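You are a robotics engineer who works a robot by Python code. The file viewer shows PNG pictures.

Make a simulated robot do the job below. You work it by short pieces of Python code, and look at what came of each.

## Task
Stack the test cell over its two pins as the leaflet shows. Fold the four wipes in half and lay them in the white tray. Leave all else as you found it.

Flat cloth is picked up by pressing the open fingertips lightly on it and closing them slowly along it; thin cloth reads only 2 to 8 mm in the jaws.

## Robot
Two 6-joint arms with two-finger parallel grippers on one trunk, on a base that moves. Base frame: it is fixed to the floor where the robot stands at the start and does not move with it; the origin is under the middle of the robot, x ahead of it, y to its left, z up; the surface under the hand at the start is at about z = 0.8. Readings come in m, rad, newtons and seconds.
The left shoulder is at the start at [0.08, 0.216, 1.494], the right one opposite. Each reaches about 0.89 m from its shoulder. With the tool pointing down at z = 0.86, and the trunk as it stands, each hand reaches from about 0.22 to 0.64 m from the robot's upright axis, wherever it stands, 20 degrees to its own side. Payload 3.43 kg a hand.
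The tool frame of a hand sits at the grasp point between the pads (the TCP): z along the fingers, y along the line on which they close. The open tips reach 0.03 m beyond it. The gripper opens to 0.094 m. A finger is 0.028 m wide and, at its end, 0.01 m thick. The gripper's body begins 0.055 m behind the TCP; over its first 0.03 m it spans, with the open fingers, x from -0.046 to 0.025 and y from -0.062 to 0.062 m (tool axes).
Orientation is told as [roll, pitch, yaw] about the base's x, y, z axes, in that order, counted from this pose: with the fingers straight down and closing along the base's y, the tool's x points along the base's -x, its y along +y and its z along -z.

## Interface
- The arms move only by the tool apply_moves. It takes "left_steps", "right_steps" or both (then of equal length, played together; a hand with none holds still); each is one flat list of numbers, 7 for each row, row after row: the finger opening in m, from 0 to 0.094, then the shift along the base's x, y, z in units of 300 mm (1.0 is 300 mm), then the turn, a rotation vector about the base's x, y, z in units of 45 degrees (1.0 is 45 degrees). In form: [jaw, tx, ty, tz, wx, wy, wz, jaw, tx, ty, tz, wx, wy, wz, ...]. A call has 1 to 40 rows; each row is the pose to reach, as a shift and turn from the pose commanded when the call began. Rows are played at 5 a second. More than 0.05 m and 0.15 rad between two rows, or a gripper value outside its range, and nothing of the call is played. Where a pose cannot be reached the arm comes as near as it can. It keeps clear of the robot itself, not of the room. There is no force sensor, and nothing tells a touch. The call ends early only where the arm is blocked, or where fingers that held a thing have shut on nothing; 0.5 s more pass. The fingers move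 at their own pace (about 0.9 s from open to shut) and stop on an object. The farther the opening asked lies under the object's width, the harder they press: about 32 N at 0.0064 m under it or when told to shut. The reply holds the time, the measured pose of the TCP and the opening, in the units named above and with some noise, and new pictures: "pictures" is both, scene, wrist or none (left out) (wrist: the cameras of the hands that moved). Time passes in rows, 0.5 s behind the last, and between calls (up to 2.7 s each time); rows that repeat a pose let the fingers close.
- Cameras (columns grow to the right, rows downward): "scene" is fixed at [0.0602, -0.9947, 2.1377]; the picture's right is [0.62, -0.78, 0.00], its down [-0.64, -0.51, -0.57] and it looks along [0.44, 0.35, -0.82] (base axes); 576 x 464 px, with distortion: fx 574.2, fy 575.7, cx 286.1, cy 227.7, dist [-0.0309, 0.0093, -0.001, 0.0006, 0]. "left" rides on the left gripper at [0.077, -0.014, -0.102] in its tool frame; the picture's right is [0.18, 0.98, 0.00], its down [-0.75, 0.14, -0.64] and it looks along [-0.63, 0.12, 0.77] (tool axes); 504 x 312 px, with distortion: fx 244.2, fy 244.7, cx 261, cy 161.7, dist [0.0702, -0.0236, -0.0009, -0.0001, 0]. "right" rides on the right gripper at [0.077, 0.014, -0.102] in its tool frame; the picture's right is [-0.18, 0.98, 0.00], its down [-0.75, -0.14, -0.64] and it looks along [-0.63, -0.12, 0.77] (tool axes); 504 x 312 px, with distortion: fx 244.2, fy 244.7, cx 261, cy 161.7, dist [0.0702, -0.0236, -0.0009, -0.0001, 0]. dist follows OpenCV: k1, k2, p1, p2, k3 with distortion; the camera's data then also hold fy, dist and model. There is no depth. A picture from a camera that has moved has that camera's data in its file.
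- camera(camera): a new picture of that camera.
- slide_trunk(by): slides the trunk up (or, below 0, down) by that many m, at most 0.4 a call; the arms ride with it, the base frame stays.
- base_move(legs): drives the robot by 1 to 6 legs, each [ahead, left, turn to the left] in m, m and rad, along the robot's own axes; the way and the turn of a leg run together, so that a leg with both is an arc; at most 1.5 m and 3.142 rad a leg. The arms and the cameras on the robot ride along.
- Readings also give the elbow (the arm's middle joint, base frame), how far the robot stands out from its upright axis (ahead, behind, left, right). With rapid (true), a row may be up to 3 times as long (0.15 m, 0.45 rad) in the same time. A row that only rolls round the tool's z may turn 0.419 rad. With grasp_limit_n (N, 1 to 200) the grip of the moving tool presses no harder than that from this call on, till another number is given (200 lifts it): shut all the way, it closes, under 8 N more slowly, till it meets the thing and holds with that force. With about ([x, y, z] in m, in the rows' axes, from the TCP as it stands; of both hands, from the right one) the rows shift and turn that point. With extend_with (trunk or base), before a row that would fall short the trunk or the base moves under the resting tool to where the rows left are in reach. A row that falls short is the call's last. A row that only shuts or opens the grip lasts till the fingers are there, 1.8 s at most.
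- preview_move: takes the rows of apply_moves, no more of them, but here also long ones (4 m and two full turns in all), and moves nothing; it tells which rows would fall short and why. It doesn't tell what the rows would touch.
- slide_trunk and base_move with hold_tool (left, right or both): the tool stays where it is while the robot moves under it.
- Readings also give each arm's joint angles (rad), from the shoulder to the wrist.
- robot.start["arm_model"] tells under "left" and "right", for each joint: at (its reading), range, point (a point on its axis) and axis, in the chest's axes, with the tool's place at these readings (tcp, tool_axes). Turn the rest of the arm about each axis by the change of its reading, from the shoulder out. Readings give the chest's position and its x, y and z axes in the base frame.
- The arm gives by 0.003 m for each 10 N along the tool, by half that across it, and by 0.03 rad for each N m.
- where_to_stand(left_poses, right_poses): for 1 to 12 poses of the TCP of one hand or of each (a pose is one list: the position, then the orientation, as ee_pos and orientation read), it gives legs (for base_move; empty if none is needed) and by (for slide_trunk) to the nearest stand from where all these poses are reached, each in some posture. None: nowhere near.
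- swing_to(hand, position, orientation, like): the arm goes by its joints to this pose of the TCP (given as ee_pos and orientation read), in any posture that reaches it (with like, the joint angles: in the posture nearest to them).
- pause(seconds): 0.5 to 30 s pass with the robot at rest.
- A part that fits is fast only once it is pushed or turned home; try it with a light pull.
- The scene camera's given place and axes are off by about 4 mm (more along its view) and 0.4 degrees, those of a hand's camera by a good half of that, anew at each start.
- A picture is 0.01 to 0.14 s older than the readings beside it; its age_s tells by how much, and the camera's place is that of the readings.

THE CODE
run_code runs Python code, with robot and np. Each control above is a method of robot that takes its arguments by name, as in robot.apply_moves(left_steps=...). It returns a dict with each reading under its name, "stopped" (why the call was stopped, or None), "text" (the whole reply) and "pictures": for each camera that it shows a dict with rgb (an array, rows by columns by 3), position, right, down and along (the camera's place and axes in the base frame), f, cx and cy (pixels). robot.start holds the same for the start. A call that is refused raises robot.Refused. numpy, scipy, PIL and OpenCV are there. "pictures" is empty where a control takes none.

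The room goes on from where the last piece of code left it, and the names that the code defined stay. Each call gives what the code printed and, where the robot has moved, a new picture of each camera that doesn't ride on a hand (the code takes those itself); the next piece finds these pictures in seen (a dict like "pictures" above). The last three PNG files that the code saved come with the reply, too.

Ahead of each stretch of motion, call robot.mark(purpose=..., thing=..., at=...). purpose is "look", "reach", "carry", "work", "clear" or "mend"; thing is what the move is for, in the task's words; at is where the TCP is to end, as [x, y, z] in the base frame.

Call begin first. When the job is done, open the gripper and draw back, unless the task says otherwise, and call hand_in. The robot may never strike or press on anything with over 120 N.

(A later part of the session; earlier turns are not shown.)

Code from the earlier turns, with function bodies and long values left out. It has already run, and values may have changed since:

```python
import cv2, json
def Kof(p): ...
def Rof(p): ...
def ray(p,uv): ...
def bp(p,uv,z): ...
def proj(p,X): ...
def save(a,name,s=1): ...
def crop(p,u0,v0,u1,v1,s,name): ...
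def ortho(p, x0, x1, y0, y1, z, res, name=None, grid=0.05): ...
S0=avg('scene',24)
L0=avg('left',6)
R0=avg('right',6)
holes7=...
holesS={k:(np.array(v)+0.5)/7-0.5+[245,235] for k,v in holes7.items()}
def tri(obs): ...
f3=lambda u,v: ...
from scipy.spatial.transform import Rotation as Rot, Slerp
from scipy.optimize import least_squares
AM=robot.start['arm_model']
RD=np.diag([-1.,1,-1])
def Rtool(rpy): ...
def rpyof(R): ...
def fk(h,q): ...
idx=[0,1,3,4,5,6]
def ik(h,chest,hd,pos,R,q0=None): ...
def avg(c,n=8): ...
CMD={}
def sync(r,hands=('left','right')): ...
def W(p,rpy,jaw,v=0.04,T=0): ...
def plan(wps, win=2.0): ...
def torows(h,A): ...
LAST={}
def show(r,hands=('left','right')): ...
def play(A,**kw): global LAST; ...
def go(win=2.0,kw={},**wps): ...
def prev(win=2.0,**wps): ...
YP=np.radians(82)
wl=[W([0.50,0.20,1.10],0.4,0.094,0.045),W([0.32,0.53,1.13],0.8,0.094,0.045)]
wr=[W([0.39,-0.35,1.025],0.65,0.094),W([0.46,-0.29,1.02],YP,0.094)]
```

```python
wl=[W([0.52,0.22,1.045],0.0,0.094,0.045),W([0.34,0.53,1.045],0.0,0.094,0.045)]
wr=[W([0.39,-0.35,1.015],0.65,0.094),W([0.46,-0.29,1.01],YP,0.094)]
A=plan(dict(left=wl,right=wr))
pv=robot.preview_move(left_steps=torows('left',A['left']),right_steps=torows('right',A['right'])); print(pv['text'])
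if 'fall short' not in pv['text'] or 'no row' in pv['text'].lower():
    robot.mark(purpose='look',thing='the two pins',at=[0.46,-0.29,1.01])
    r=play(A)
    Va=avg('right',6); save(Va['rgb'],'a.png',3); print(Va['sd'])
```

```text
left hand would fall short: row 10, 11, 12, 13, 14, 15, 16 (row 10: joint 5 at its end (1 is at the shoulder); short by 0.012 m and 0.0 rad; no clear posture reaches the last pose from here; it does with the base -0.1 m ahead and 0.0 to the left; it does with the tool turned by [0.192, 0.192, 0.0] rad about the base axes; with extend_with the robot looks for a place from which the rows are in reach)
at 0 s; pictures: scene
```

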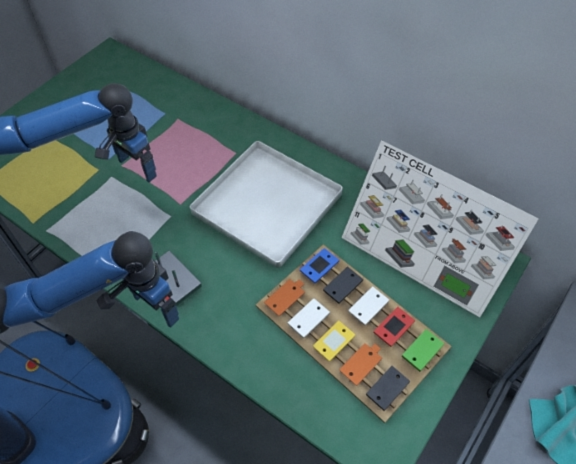

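```python
for s in np.linspace(0,1,6):
    q,e=ik('right',np.array([0.15*s,-0.45*s,1.494]),0,[0.46,-0.29,0.985],Rtool([0,0,YP])); print(q.round(2),round(e,4))
for p in ([0.34,0.53,1.045],[0.36,0.58,1.02],[0.52,0.22,1.045]): print(ik('left',np.array([0,0,1.494]),0,p,Rtool([0,0,0])))
wl=[W([0.54,0.22,1.035],0.0,0.094,0.045),W([0.36,0.58,1.02],0.0,0.094,0.045)]
wr=[W([0.39,-0.35,0.995],0.65,0.094),W([0.46,-0.29,0.985],YP,0.094)]
A=plan(dict(left=wl,right=wr))
pv=robot.preview_move(left_steps=torows('left',A['left']),right_steps=torows('right',A['right'])); print(pv['text'])
if 'would fall short' not in pv['text']:
    robot.mark(purpose='look',thing='the two pins',at=[0.46,-0.29,0.985])
    r=play(A)
    Va=avg('right',6); save(Va['rgb'],'a.png',3); print(Va['sd'])
```

```text
[ 0.19  0.1   0.    1.76  0.   -1.85 -1.62] 0.0
[-0.04 -0.    0.    1.87  0.   -1.87 -1.39] 0.0
[-0.32 -0.04  0.    1.91  0.   -1.87 -1.11] 0.0
[-0.59 -0.    0.    1.87  0.   -1.87 -0.84] 0.0
[-0.83  0.09  0.    1.76  0.   -1.85 -0.6 ] 0.0
[-1.02  0.24  0.    1.56  0.   -1.81 -0.41] 0.0
(array([ 0.8793,  0.1894,  0.    ,  1.8242, -0.0003, -2.0071, -0.8793]), np.float64(0.0029765624810831445))
(array([ 0.9152,  0.312 ,  0.    ,  1.5776, -0.0003, -1.8896, -0.9152]), np.float64(1.1224096866459333e-08))
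(array([ 0.0098,  0.2771,  0.    ,  1.7088, -0.0002, -1.9861, -0.0098]), np.float64(4.378542895977361e-09))
every row is in reach
t 4.1 stopped None
  left [0.3595 0.5804 1.0206] [-0.002  0.     0.   ] 0.0941 err mm [-0.5  0.4  0.6] q [ 0.92  0.31  0.    1.58  0.   -1.89 -0.92]
  right [ 0.4598 -0.2905  0.9847] [-0.002  0.     1.431] 0.0941 err mm [-0.2 -0.5 -0.3] q [ 0.19  0.1   0.    1.76  0.   -1.85 -1.62]
[0. 0. 0.]
at 4 s; pictures: scene, a.png
```

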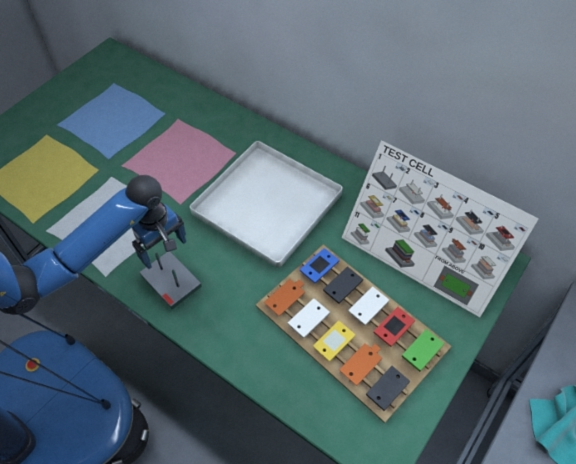

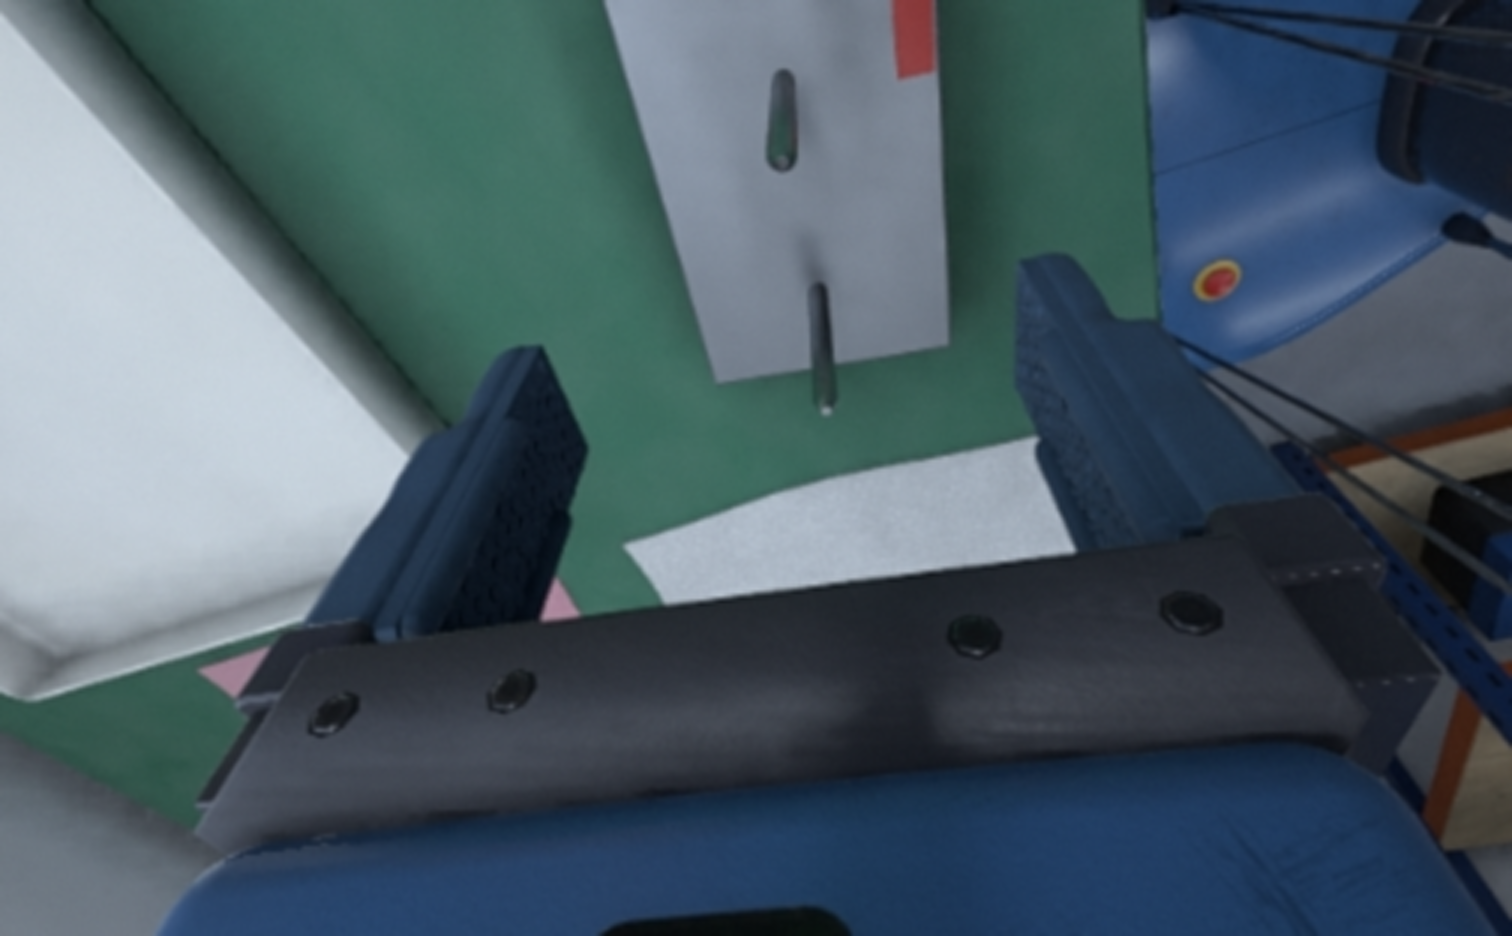

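```python
S1=avg('scene',12)
print(Va['position'], np.array(r['right_ee_pos'])+Rtool(r['right_orientation'])@np.array([0.077,0.014,-0.102]))
ra=r
robot.mark(purpose='reach',thing='stand for the test cell plates',at=[0.46,-0.29,0.985])
r=robot.base_move(legs=[[0.15,-0.45,0.0]],hold_tool='right'); print(r['text'])
rb=r
Vb=avg('right',6); save(Vb['rgb'],'b.png',3)
```

```text
[ 0.4347 -0.3642  1.0869] [ 0.435  -0.3648  1.0867]
t: 13.0
left_ee_pos: [0.4866, 0.1951, 1.0202]
left_orientation: [0.0, 0.0, 0.002]
left_opening: 0.0941
left_joint angles: [0.916, 0.312, 0.0, 1.58, 0.0, -1.892, -0.916]
left_elbow: [0.297, -0.054, 1.16]
right_ee_pos: [0.4586, -0.2871, 0.985]
right_orientation: [-0.002, 0.005, 1.433]
right_opening: 0.0941
right_joint angles: [-0.899, 0.138, 0.0, 1.707, -0.005, -1.848, -0.532]
right_elbow: [0.262, -0.534, 1.14]
trunk travel left (down, up): [-0.825, 0.015]
robot x, y, heading: [0.1281, -0.3854, 0.004]
stands out: [0.41, 0.39, 0.64, 0.38]
chest position: [0.1284, -0.3858, 1.4938]
chest axes: [[1.0, 0.0025, -0.0001], [-0.0025, 1.0, -0.0001], [0.0001, 0.0001, 1.0]]
cut short: leg 1
at 13 s; pictures: scene, b.png
```

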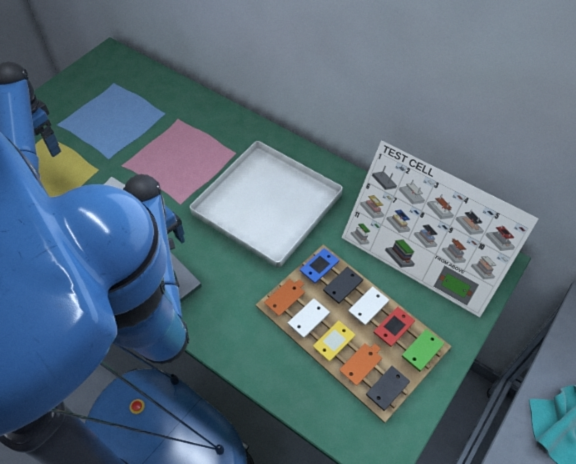

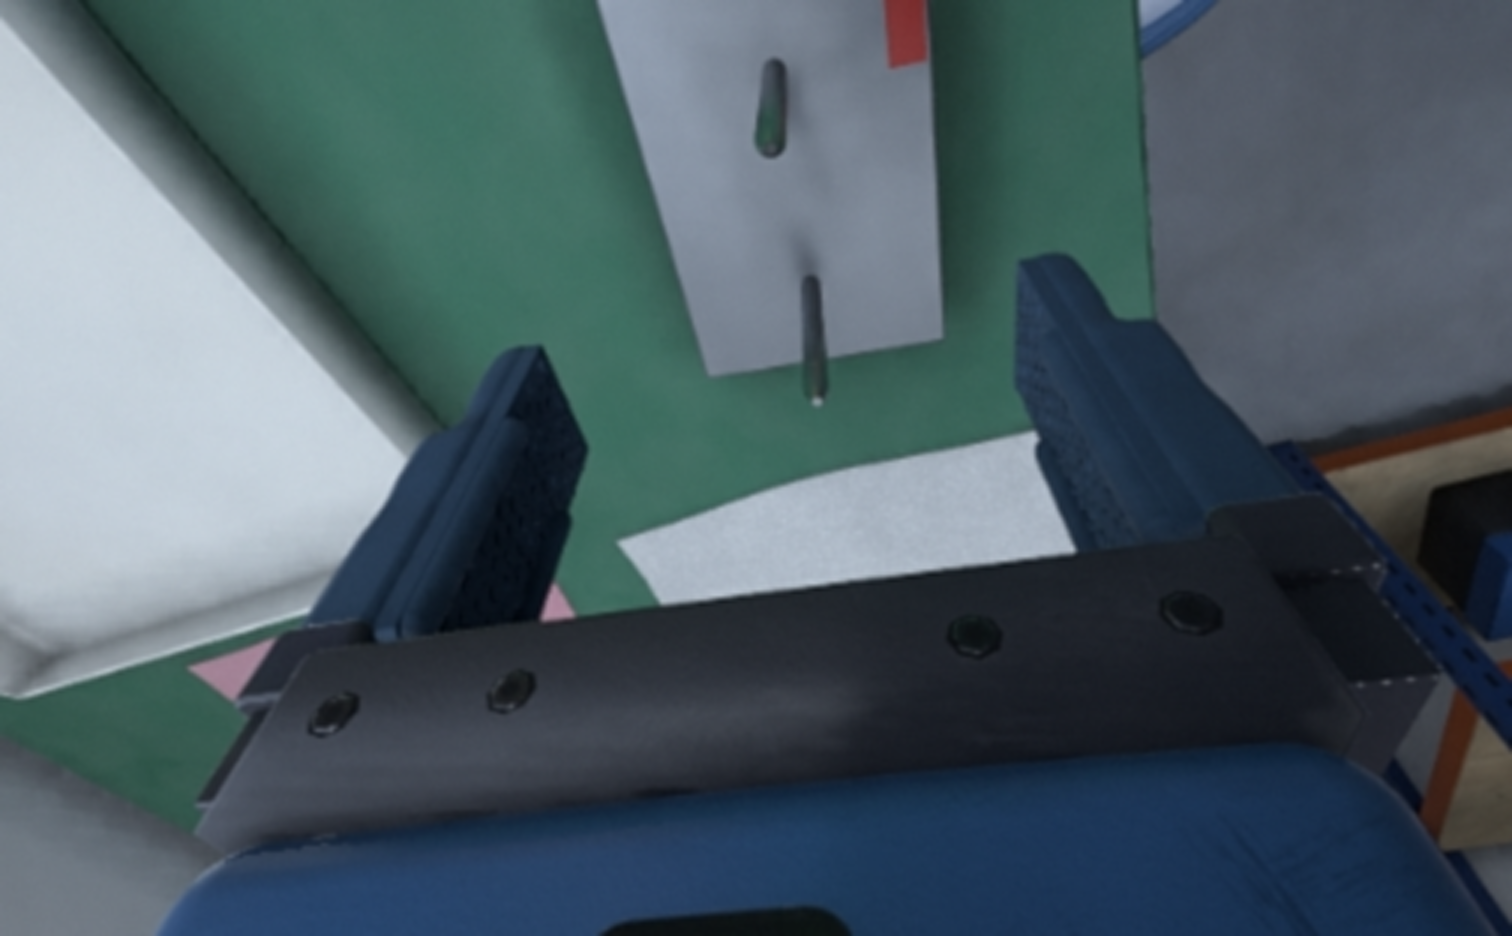

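```python
print({k:v for k,v in rb.items() if k not in('pictures','text')})
sync(rb)
poses=[[.70,-.912,.84,0,0,-.1],[.70,-.912,.91,0,0,-.1],[.735,-.57,.84,0,0,-.1],[.6,-.558,.84,0,0,3.04],[.46,-.278,.84,0,0,YP],[.46,-.278,.91,0,0,YP]]
print(robot.where_to_stand(right_poses=poses)['text'])
for chest in ([0.1284,-0.3858,1.40],[0.1284,-0.3858,1.38],[0.1284,-0.3858,1.42]):
    print(chest)
    for p in poses+[[.707,-.824,.84,0,0,-.1]]:
        q,e=ik('right',np.array(chest),0,p[:3],Rtool(p[3:])); print('  ',q.round(2),round(e,4))
for p in ([.46,-.278,.84],[.46,-.22,.9],[.46,-.15,.95]):
    print(robot.preview_move(right_steps=torows('right',[np.r_[p,0,0,YP,0.094]]))['text'])
```

```text
{'stopped': None, 't': 13.0, 'left_ee_pos': [0.4866, 0.1951, 1.0202], 'left_orientation': [0.0, 0.0, 0.002], 'left_opening': 0.0941, 'left_joint angles': [0.916, 0.312, 0.0, 1.58, 0.0, -1.892, -0.916], 'left_elbow': [0.297, -0.054, 1.16], 'right_ee_pos': [0.4586, -0.2871, 0.985], 'right_orientation': [-0.002, 0.005, 1.433], 'right_opening': 0.0941, 'right_joint angles': [-0.899, 0.138, 0.0, 1.707, -0.005, -1.848, -0.532], 'right_elbow': [0.262, -0.534, 1.14], 'trunk travel left (down, up)': [-0.825, 0.015], 'robot x, y, heading': [0.1281, -0.3854, 0.004], 'stands out': [0.41, 0.39, 0.64, 0.38], 'chest position': [0.1284, -0.3858, 1.4938], 'chest axes': [[1.0, 0.0025, -0.0001], [-0.0025, 1.0, -0.0001], [0.0001, 0.0001, 1.0]], 'cut short': 'leg 1'}
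legs: [[0.075, -0.075, 0.0], [0.0, 0.0, 0.262]]
by: -0.1
[0.1284, -0.3858, 1.4]
   [ 0.56  0.84  0.    0.38  0.   -1.23 -0.46] 0.0
   [ 0.56  0.71  0.    0.87  0.   -1.58 -0.46] 0.0
   [-0.06  0.53  0.    0.97  0.   -1.5   0.16] 0.0
   [-0.11  0.1   0.    1.59  0.   -1.69 -2.93] 0.0
   [-0.91  0.15  0.    1.53  0.   -1.68 -0.52] 0.0
   [-0.91  0.17  0.    1.73  0.   -1.89 -0.52] 0.0
   [ 0.42  0.6   0.    0.84  0.   -1.44 -0.32] 0.0
[0.1284, -0.3858, 1.38]
   [ 0.56  0.77  0.    0.6   0.   -1.37 -0.46] 0.0
   [ 0.56  0.7   0.    0.95  0.   -1.65 -0.46] 0.0
   [-0.06  0.51  0.    1.05  0.   -1.57  0.16] 0.0
   [-0.11  0.11  0.    1.65  0.   -1.75 -2.93] 0.0
   [-0.91  0.15  0.    1.59  0.   -1.74 -0.52] 0.0
   [-0.91  0.18  0.    1.77  0.   -1.95 -0.52] 0.0
   [ 0.42  0.59  0.    0.93  0.   -1.52 -0.32] 0.0
[0.1284, -0.3858, 1.42]
   [ 0.56  0.89  0.    0.22  0.   -1.1  -0.46] 0.0072
   [ 0.56  0.72  0.    0.78  0.   -1.5  -0.46] 0.0
   [-0.06  0.54  0.    0.87  0.   -1.42  0.16] 0.0
   [-0.11  0.11  0.    1.52  0.   -1.63 -2.93] 0.0
   [-0.91  0.15  0.    1.47  0.   -1.62 -0.52] 0.0
   [-0.91  0.16  0.    1.68  0.   -1.83 -0.52] 0.0
   [ 0.42  0.63  0.    0.72  0.   -1.35 -0.32] 0.0
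every row is in reach
every row is in reach
right hand would fall short: row 1 (row 1: the arm would meet the robot's body; short by 0.066 m and 0.0 rad; no clear posture reaches the last pose from here; it does with the base 0.0 m ahead and 0.1 to the left; it does with the tool turned by [0.209, 0.157, 0.0] rad about the base axes; with extend_with the robot looks for a place from which the rows are in reach)
at 13 s; pictures: scene
```

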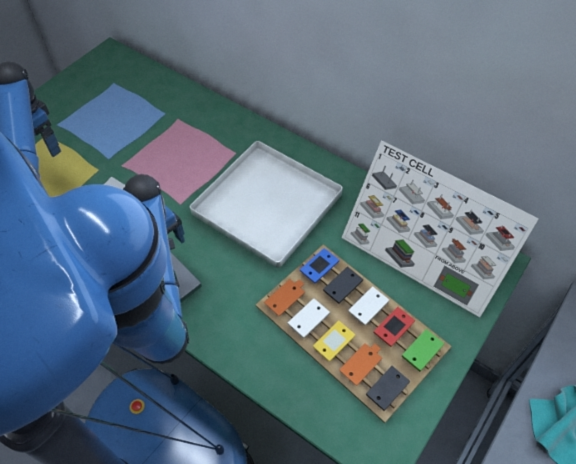

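```python
crop(S1,130,235,215,315,14,'s.png')
print(tri([(S0,f3(521,812)),(Va,f3(782,160))]))
robot.mark(purpose='look',thing='the two pins',at=[0.459,-0.287,0.885])
r=robot.slide_trunk(by=-0.10); sync(r); show(r); print(r['chest position'])
rc=r
Vc=avg('right',8); save(Vc['rgb'],'c.png',3)
```

```text
(array([ 0.4578, -0.3052,  0.8689]), [array([-0.73,  0.08]), array([-2.13, -0.92])])
t 14.8 stopped None
  left [0.4866 0.1951 0.9211] [0.    0.    0.002] 0.0941 err mm [0. 0. 0.] q [ 0.92  0.31  0.    1.58  0.   -1.89 -0.92]
  right [ 0.4587 -0.2872  0.8853] [-0.002  0.005  1.433] 0.0941 err mm [0. 0. 0.] q [-0.9   0.14  0.    1.71 -0.   -1.85 -0.53]
[0.1282, -0.3859, 1.3942]
at 15 s; pictures: scene, s.png, c.png
```

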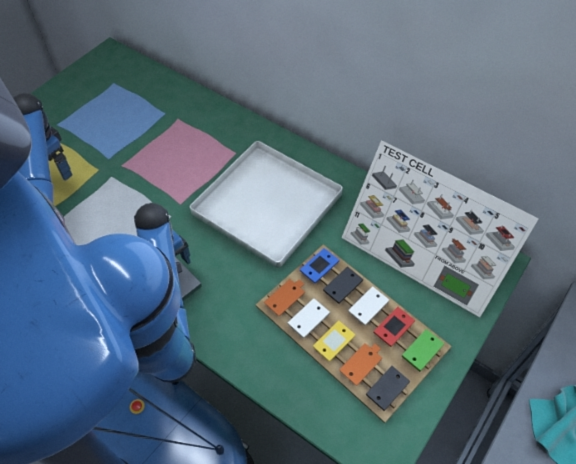

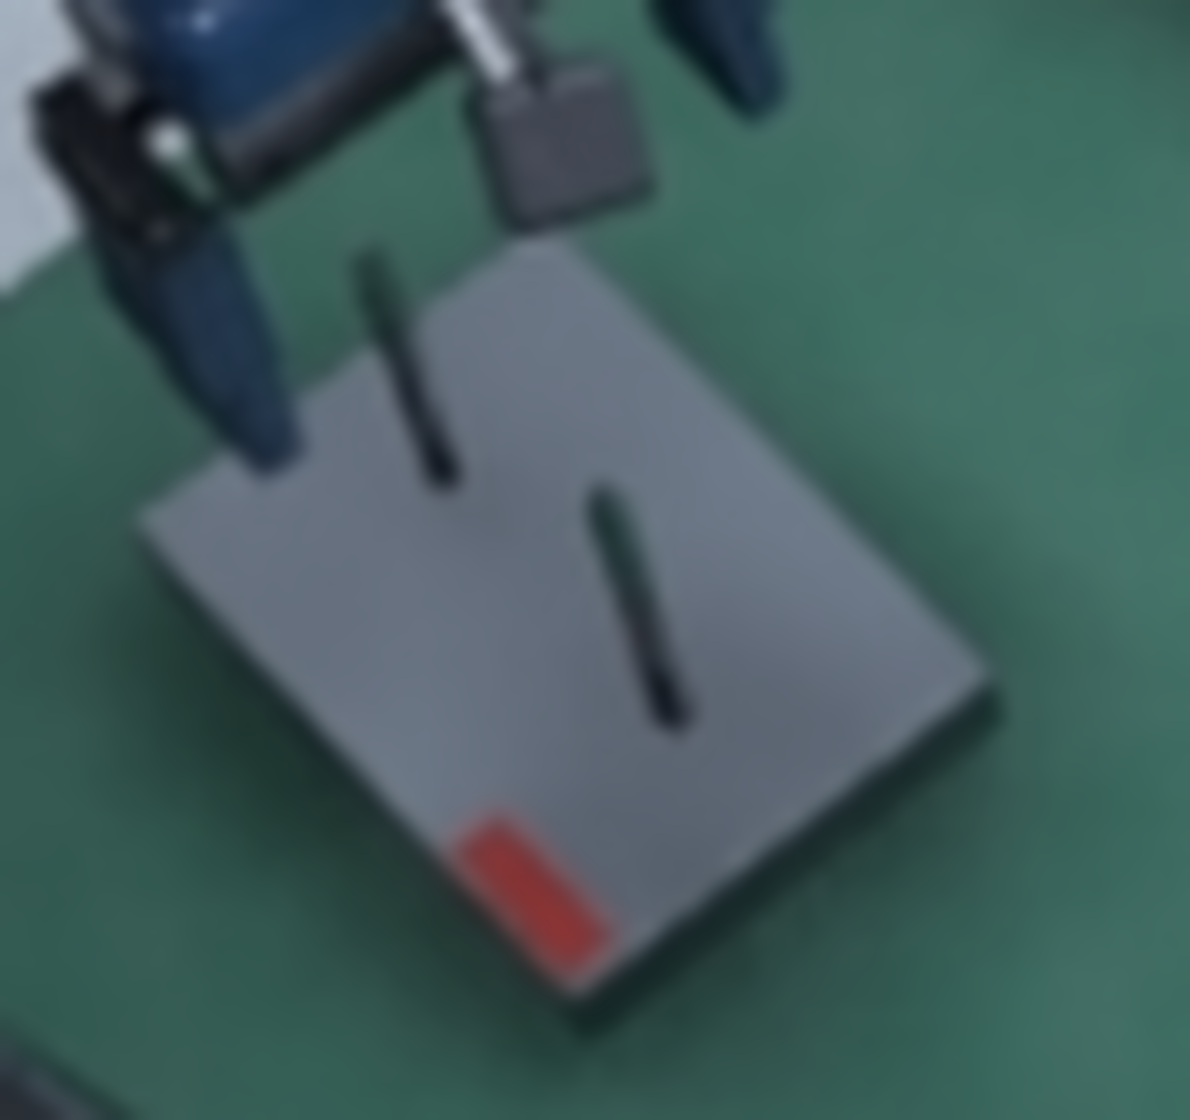

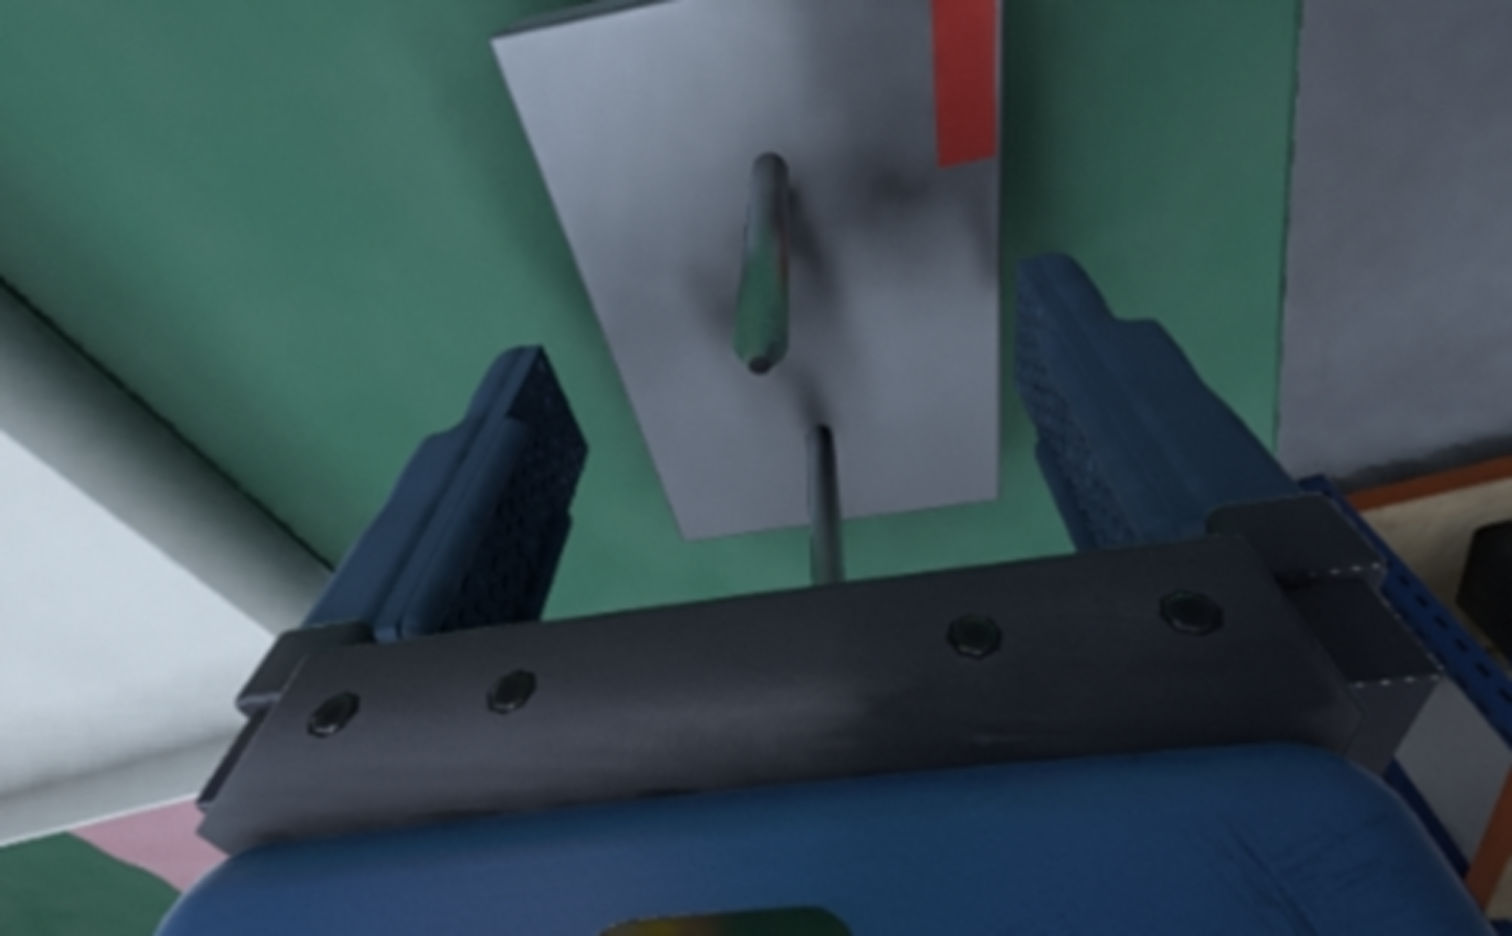

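```python
from scipy.ndimage import map_coordinates, gaussian_filter1d
def samp(p,uv):
    uv=np.asarray(uv); sh=uv.shape[:-1]; u=uv.reshape(-1,2)
    if 'spl' not in p:
        from scipy.ndimage import spline_filter
        p['spl']=[spline_filter(p['rgb'][...,c].astype(float),3,mode='nearest') for c in range(3)]
    return np.stack([map_coordinates(p['spl'][c],[u[:,1],u[:,0]],order=3,prefilter=False,mode='nearest') for c in range(3)],-1).reshape(sh+(3,))
def edge_at(p,pts,nrm,w=2.5):
    s=np.arange(-w-0.5,w+0.51,0.1)
    I=samp(p,pts[:,None,:]+s[None,:,None]*nrm[:,None,:])
    g=np.linalg.norm(gaussian_filter1d(I,4,axis=1,order=1,mode='nearest'),axis=2)*10
    g=g[:,5:-5]; s=s[5:-5]; k=g.argmax(1); out=[]
    for i,j in enumerate(k):
        if 0<j<len(s)-1:
            d=(g[i,j-1]-g[i,j+1])/(2*(g[i,j-1]-2*g[i,j]+g[i,j+1])+1e-9); out.append(s[j]+0.1*d)
        else: out.append(np.nan)
    out=np.array(out)
    return pts+out[:,None]*nrm, g.max(1), out
def fitline(p,a,b,t0=0.1,t1=0.9,w=2.0):
    a=np.array(a,float); b=np.array(b,float); d=(b-a)/np.linalg.norm(b-a); n=np.array([-d[1],d[0]])
    t=np.linspace(t0,t1,30); pts=a+t[:,None]*(b-a)
    e,g,o=edge_at(p,pts,np.tile(n,(30,1)),w); ok=np.isfinite(o)
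    s=least_squares(lambda x:x[0]+x[1]*t[ok]-o[ok],[0,0],loss='soft_l1',f_scale=0.15)
    return a+s.x[0]*n, b+(s.x[0]+s.x[1])*n
def corner(p,c,a,b,L=18,w=2.0):
    c=np.array(c,float); ls=[]
    for e in (a,b):
        d=np.array(e,float)-c; d*=min(1,L/np.linalg.norm(d)); A_,B_=fitline(p,c,c+d,0.15,1.0,w); ls.append(np.cross(np.r_[A_,1],np.r_[B_,1]))
    x=np.cross(*ls); return x[:2]/x[2]
def tiles(items,name,r=12,s=20,cols=4):
    ts=[]
    for p,c,marks in items:
        c=np.round(c).astype(int); g=(np.arange(2*r*s)+.5)/s-r
        uv=np.stack(np.meshgrid(c[0]+g,c[1]+g),-1)
        a=samp(p,uv); lo,hi=np.percentile(a,[0.5,99.8]); a=np.ascontiguousarray(np.clip((a-lo)/(hi-lo)*255,0,255).astype(np.uint8))
        for k in range(-r+2,r,2):
            x=int((k+r)*s); cv2.line(a,(x,0),(x,8),(255,255,0),1); cv2.line(a,(0,x),(8,x),(255,255,0),1)
            if k%4==0: cv2.putText(a,str(c[0]+k),(x-12,20),0,0.4,(255,255,0),1); cv2.putText(a,str(c[1]+k),(10,x+4),0,0.4,(255,255,0),1)
        for m in marks:
            x,y=((np.array(m)-c+r)*s).round().astype(int); cv2.circle(a,(int(x),int(y)),2,(255,0,0),-1)
        ts.append(a)
    while len(ts)%cols: ts.append(ts[0]*0)
    save(np.vstack([np.hstack(ts[i:i+cols]) for i in range(0,len(ts),cols)]),name)
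items=[(Va,f3(782,160),[]),(Vb,f3(771,148),[]),(Vc,f3(760,360),[]),(Va,f3(826,408),[]),(Vb,f3(817,400),[]),(Vc,f3(770,165),[])]
tiles(items,'t.png',12,20,3)
```

```text
at 15 s; pictures: t.png
```

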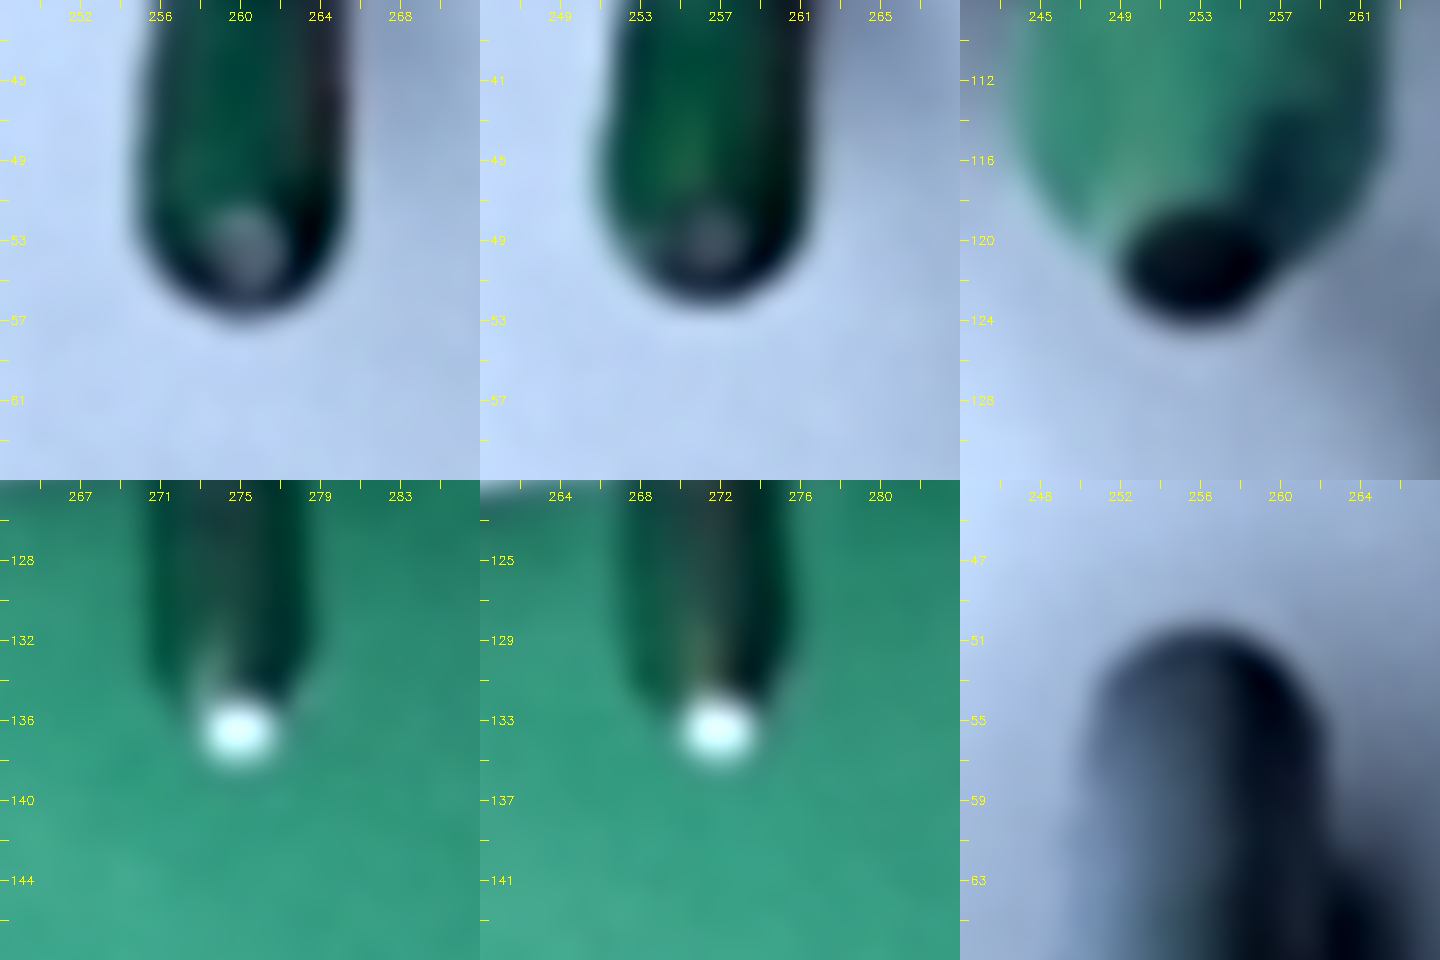

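```python
s14=lambda u,v:((u+.5)/14-.5+130,(v+.5)/14-.5+235)
OBS=[]  # (view,camname,pointname,uv,sigma)
def ob(p,cam,n,uv,s=0.25): OBS.append((p,cam,n,np.array(uv,float),s))
ob(Va,'right','tipR',(260.3,53.4)); ob(Vb,'right','tipR',(256.6,49.2)); ob(Vc,'right','tipR',(252.8,121.3))
ob(Va,'right','tipL',(274.95,136.6)); ob(Vb,'right','tipL',(271.85,133.55))
# base corners: FR far right, NR near right, NL, FL
def cn(p,cam,n,c,a,b,f=f3,L=18,s=0.25):
    u=corner(p,f(*c),f(*a),f(*b),L); u=corner(p,u,f(*a),f(*b),L,1.5); ob(p,cam,n,u,s); return u
cn(Va,'right','FL',(717,382),(606,0),(949,344)); cn(Va,'right','NL',(949,344),(938,100),(717,382))
cn(Vb,'right','FL',(709,376),(598,0),(944,338)); cn(Vb,'right','NL',(944,338),(932,100),(709,376))
cn(Vc,'right','FL',(686,539),(492,40),(998,496)); cn(Vc,'right','NL',(998,496),(1001,0),(686,539)); cn(Vc,'right','FR',(492,40),(686,539),(690,0))
cn(R0,'right','FR',(942,446),(962,265),(1036,442)); cn(R0,'right','NR',(962,265),(942,446),(1020,262),s=0.5); cn(R0,'right','NL',(1293,246),(1090,258),(1235,395))
cn(Va,'right','redA',(899,80),(892,0),(935,72),L=10); cn(Vb,'right','redA',(890,69),(884,0),(926,62),L=10); cn(Vc,'right','redA',(939,167),(931,0),(995,154),L=15)
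cn(S1,'scene','FR',(995,675),(575,995),(570,240),s14); cn(S1,'scene','NR',(575,995),(995,675),(135,520),s14); cn(S1,'scene','NL',(135,520),(575,995),(290,400),s14,L=12)
cn(S0,'scene','FL',(507,754),(603,850),(484,771),L=9,s=0.5)
ob(S1,'scene','tipR',s14(600,490),0.6)
cn(Va,'right','wFR',(622,545),(665,604),(760,498),L=12,s=.5); cn(Vb,'right','wFR',(616,541),(660,604),(760,492),L=12,s=.5)
cn(S0,'scene','wFR',(513,650),(450,718),(440,605),L=10,s=.5); cn(L0,'left','wFR',(682,173),(684,0),(770,183),L=12,s=.5)
cn(S0,'scene','wFL',(333,532),(140,692),(420,580),L=10,s=.5); cn(L0,'left','wFL',(1207,253),(1250,170),(1100,241),L=12,s=.5)
cn(S0,'scene','pNR',(541,611),(600,560),(480,560),L=10,s=.5); cn(L0,'left','pNR',(692,276),(688,380),(800,303),L=12,s=.5)
cn(S0,'scene','yFR',(296,511),(220,560),(230,470),L=10,s=.5); cn(L0,'left','yFR',(1313,257),(1465,0),(1420,269),L=12,s=.5)
def corr(p,x):
    # x: rotvec and shift in the camera's own axes
    q=dict(p); R=Rof(p); q['position']=np.array(p['position'])+R.T@x[3:6]
    R2=Rot.from_rotvec(x[:3]).as_matrix().T@R; q['right'],q['down'],q['along']=R2; return q
CAL={c:np.zeros(6) for c in('right','left','scene')}
PT={}
def bundle(extra=None,verbose=True):
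    names=sorted({o[2] for o in OBS}); cams=['right','left','scene']
    X0=[]
    for n in names:
        oo=[(corr(o[0],CAL[o[1]]),o[3]) for o in OBS if o[2]==n]
        X0.append(PT[n] if n in PT else bp(oo[0][0],oo[0][1],0.87 if n.startswith('tip') else 0.81)[0])
    views={}
    for o in OBS: views.setdefault(id(o[0]),(o[0],o[1],[]))[2].append(o)
    V=list(views.values())
    x0=np.r_[np.concatenate([CAL[c] for c in cams]),np.ravel(X0),np.zeros(6*len(V))]
    def f(x,rep=False):
        C={c:x[6*i:6*i+6] for i,c in enumerate(cams)}; X=dict(zip(names,x[18:18+3*len(names)].reshape(-1,3))); D=x[18+3*len(names):].reshape(-1,6); res=[]
        for (p,c,os),d in zip(V,D):
            q=corr(p,C[c]+(d if c!='scene' else 0)); e=proj(q,[X[o[2]] for o in os])-np.array([o[3] for o in os])
            res.append((e/np.array([o[4] for o in os])[:,None]).ravel())
            res.append(d/np.array([.0007]*3+[.0004]*3))
            if rep: print(c,np.round(p['position'],3),(d*1000).round(1),{o[2]:tuple(ee.round(1).tolist()) for o,ee in zip(os,e)})
        for c in cams: res.append(C[c]/(np.array([.004]*3+[.0022]*3)*(1.8 if c=='scene' else 1)))
        if extra: res.append(np.array(extra(X)))
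        return np.concatenate(res)
    s=least_squares(f,x0,x_scale=0.001,loss='soft_l1',f_scale=2)
    if verbose: f(s.x,True)
    sd=np.sqrt(np.diag(np.linalg.inv(s.jac.T@s.jac)))
    for i,c in enumerate(cams): CAL[c]=s.x[6*i:6*i+6]; print(c,(CAL[c]*1000).round(1),(sd[6*i:6*i+6]*1000).round(1))
    for i,n in enumerate(names): PT[n]=s.x[18+3*i:21+3*i]; print(n,PT[n],(sd[18+3*i:21+3*i]*1000).round(1))
def ex(X):
    r=[(X['tipL'][2]-X['tipR'][2])/1e-4]+[(X[n][2]-X['FR'][2])/1e-4 for n in('FL','NL','NR','redA')]+[(X[n][2]-X['wFR'][2])/5e-4 for n in('wFL','pNR','yFR')]
    c=(X['FL']+X['NR'])/2
    r+=list((c-(X['FR']+X['NL'])/2)[:2]/1e-4)+[(np.linalg.norm(X['FL']-X['NR'])-np.linalg.norm(X['FR']-X['NL']))/1e-4]
    r+=list((c-(X['tipL']+X['tipR'])/2)[:2]/5e-4)
    return r
bundle(ex)
d=PT['tipL']-PT['tipR']; print(np.linalg.norm(d),np.degrees(np.arctan2(d[1],d[0])),(PT['tipL']+PT['tipR'])/2)
d=PT['FL']-PT['FR']; print(np.linalg.norm(d),np.degrees(np.arctan2(d[1],d[0])),np.linalg.norm(PT['FL']-PT['NL']),(PT['FL']+PT['NR'])/2)
```

```text
right [ 0.435 -0.364  1.087] [ 0.4 -0.2 -0.2 -0.3 -0.2 -0.1] {'tipR': (0.0, 0.2), 'tipL': (-0.0, -0.1), 'FL': (-0.2, -0.0), 'NL': (0.2, -0.1), 'redA': (-0.1, -0.3), 'wFR': (0.0, 0.1)}
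right [ 0.434 -0.36   1.088] [-0.5  0.3  0.2  0.3  0.3 -0.1] {'tipR': (-0.1, -0.2), 'tipL': (-0.0, 0.1), 'FL': (0.1, 0.3), 'NL': (-0.0, -0.0), 'redA': (0.2, 0.2), 'wFR': (-0.1, 0.0)}
right [ 0.434 -0.36   0.988] [-0.1 -0.2  0.  -0.   0.   0.1] {'tipR': (0.0, 0.0), 'FL': (-0.2, 0.1), 'NL': (0.0, -0.1), 'FR': (0.1, -0.0), 'redA': (-0.1, 0.0)}
right [ 0.254 -0.394  1.129] [ 0.1 -0.   0.1  0.  -0.1  0.1] {'FR': (0.0, -0.4), 'NR': (-0.1, 0.5), 'NL': (0.0, 0.1)}
scene [ 0.06  -0.995  2.138] [-0.  0. -0.  0. -0. -0.] {'FR': (0.0, 0.0), 'NR': (0.1, -0.1), 'NL': (-0.2, -0.0), 'tipR': (0.1, 0.3)}
scene [ 0.06  -0.995  2.138] [ 0. -0.  0.  0. -0. -0.] {'FL': (0.1, 0.1), 'wFR': (-0.1, 0.1), 'wFL': (0.1, 0.1), 'pNR': (0.2, 0.0), 'yFR': (-0.1, -0.1)}
left [ 0.499 -0.104  1.145] [ 0.1  0.   0.   0.  -0.  -0. ] {'wFR': (-0.0, -0.0), 'wFL': (0.0, 0.0), 'pNR': (0.1, -0.0), 'yFR': (-0.0, -0.0)}
right [ 2.2 -1.3  0.3 -0.3 -0.7 -1.1] [2.5 2.7 2.8 1.  1.5 1.6]
left [ 1.7  1.   0.4  0.9 -1.3 -0.4] [3.7 3.6 3.5 1.9 1.7 2. ]
scene [ 3.6 -0.9  1.9  0.2 -1.  -0.2] [2.5 2.3 3.6 3.6 3.6 3.6]
FL [ 0.5174 -0.2166  0.8173] [0.9 0.8 2.4]
FR [ 0.4983 -0.3546  0.8173] [0.9 0.8 2.4]
NL [ 0.4198 -0.203   0.8173] [0.7 0.7 2.4]
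NR [ 0.4005 -0.3411  0.8173] [0.7 0.6 2.4]
pNR [ 0.6571 -0.119   0.8   ] [1.9 2.1 2.8]
redA [ 0.4185 -0.3032  0.8173] [0.7 0.6 2.4]
tipL [ 0.4638 -0.2429  0.9008] [0.8 0.8 2.3]
tipR [ 0.4535 -0.3145  0.9008] [0.8 0.7 2.3]
wFL [0.603  0.1219 0.7999] [1.9 3.2 2.8]
wFR [ 0.6102 -0.1277  0.7999] [1.7 2.  2.8]
yFR [0.5963 0.1715 0.7999] [2.  3.5 2.8]
0.07233064009064635 81.82046817567124 [ 0.4587 -0.2787  0.9008]
0.13934063768120966 82.13196080837807 0.09854050836661762 [ 0.459  -0.2788  0.8173]
at 15 s; pictures: none, as the robot has not moved
```

```python
SC=corr(S0,CAL['scene'])
PL={}
for k,v in holesS.items():
    X=bp(SC,v,0.819); d=X[1]-X[0]; PL[k]=(X.mean(0),np.arctan2(d[1],d[0])); print(k,PL[k],np.linalg.norm(d))
c,y=PL['w1']
robot.mark(purpose='reach',thing='white plate',at=[c[0],c[1],0.89])
r=robot.slide_trunk(by=0.03); sync(r); show(r)
wr=[W([0.456,-0.31,0.945],YP,0.094,0.02),W([0.47,-0.37,0.945],YP-0.15,0.094),W([c[0],c[1],0.905],y,0.074),W([c[0],c[1],0.89],y,0.074,0.015)]
A=plan(dict(right=wr))
pv=robot.preview_move(right_steps=torows('right',A['right'])); print(pv['text'])
if 'would fall short' not in pv['text']:
    r=play(A)
    Vd=avg('right',6); save(Vd['rgb'],'d.png',3)
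```

```text
cu1 (array([ 0.603 , -0.5522,  0.819 ]), np.float64(-0.10716418696205456)) 0.07225640923112467
w1 (array([ 0.5962, -0.6363,  0.819 ]), np.float64(-0.11045379926438177)) 0.07214832409460922
yel (array([ 0.5857, -0.7229,  0.819 ]), np.float64(-0.0986734209832856)) 0.07268006399352835
cu2 (array([ 0.5764, -0.8088,  0.819 ]), np.float64(-0.10326184729836026)) 0.0720779353994434
k1 (array([ 0.5691, -0.8922,  0.819 ]), np.float64(-0.1025719579223882)) 0.07210122564442487
blue (array([ 0.7376, -0.565 ,  0.819 ]), np.float64(-0.09894382609320922)) 0.07263653583934074
k2 (array([ 0.7293, -0.6487,  0.819 ]), np.float64(-0.10138626272841203)) 0.07268802801410224
w2 (array([ 0.7196, -0.7361,  0.819 ]), np.float64(-0.10296660271236792)) 0.0723174304780287
red (array([ 0.7117, -0.8187,  0.819 ]), np.float64(-0.09826842030268845)) 0.07265869515458936
green (array([ 0.7029, -0.9074,  0.819 ]), np.float64(-0.10446600635131383)) 0.07273911436997778
t 15.8 stopped None
  left [0.4867 0.195  0.9501] [-0.002  0.002  0.002] 0.0941 err mm [0. 0. 0.] q [ 0.92  0.31  0.    1.58  0.   -1.9  -0.92]
  right [ 0.4587 -0.2874  0.9148] [-0.002  0.007  1.433] 0.0941 err mm [0. 0. 0.] q [-0.9   0.14  0.    1.71 -0.   -1.85 -0.53]
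every row is in reach
t 19.6 stopped None
  right [ 0.5965 -0.6367  0.8904] [ 0.    -0.005 -0.112] 0.0741 err mm [ 0.3 -0.4  0.4] q [ 0.09  0.09  0.    1.69  0.   -1.77  0.02]
at 20 s; pictures: scene, d.png
```

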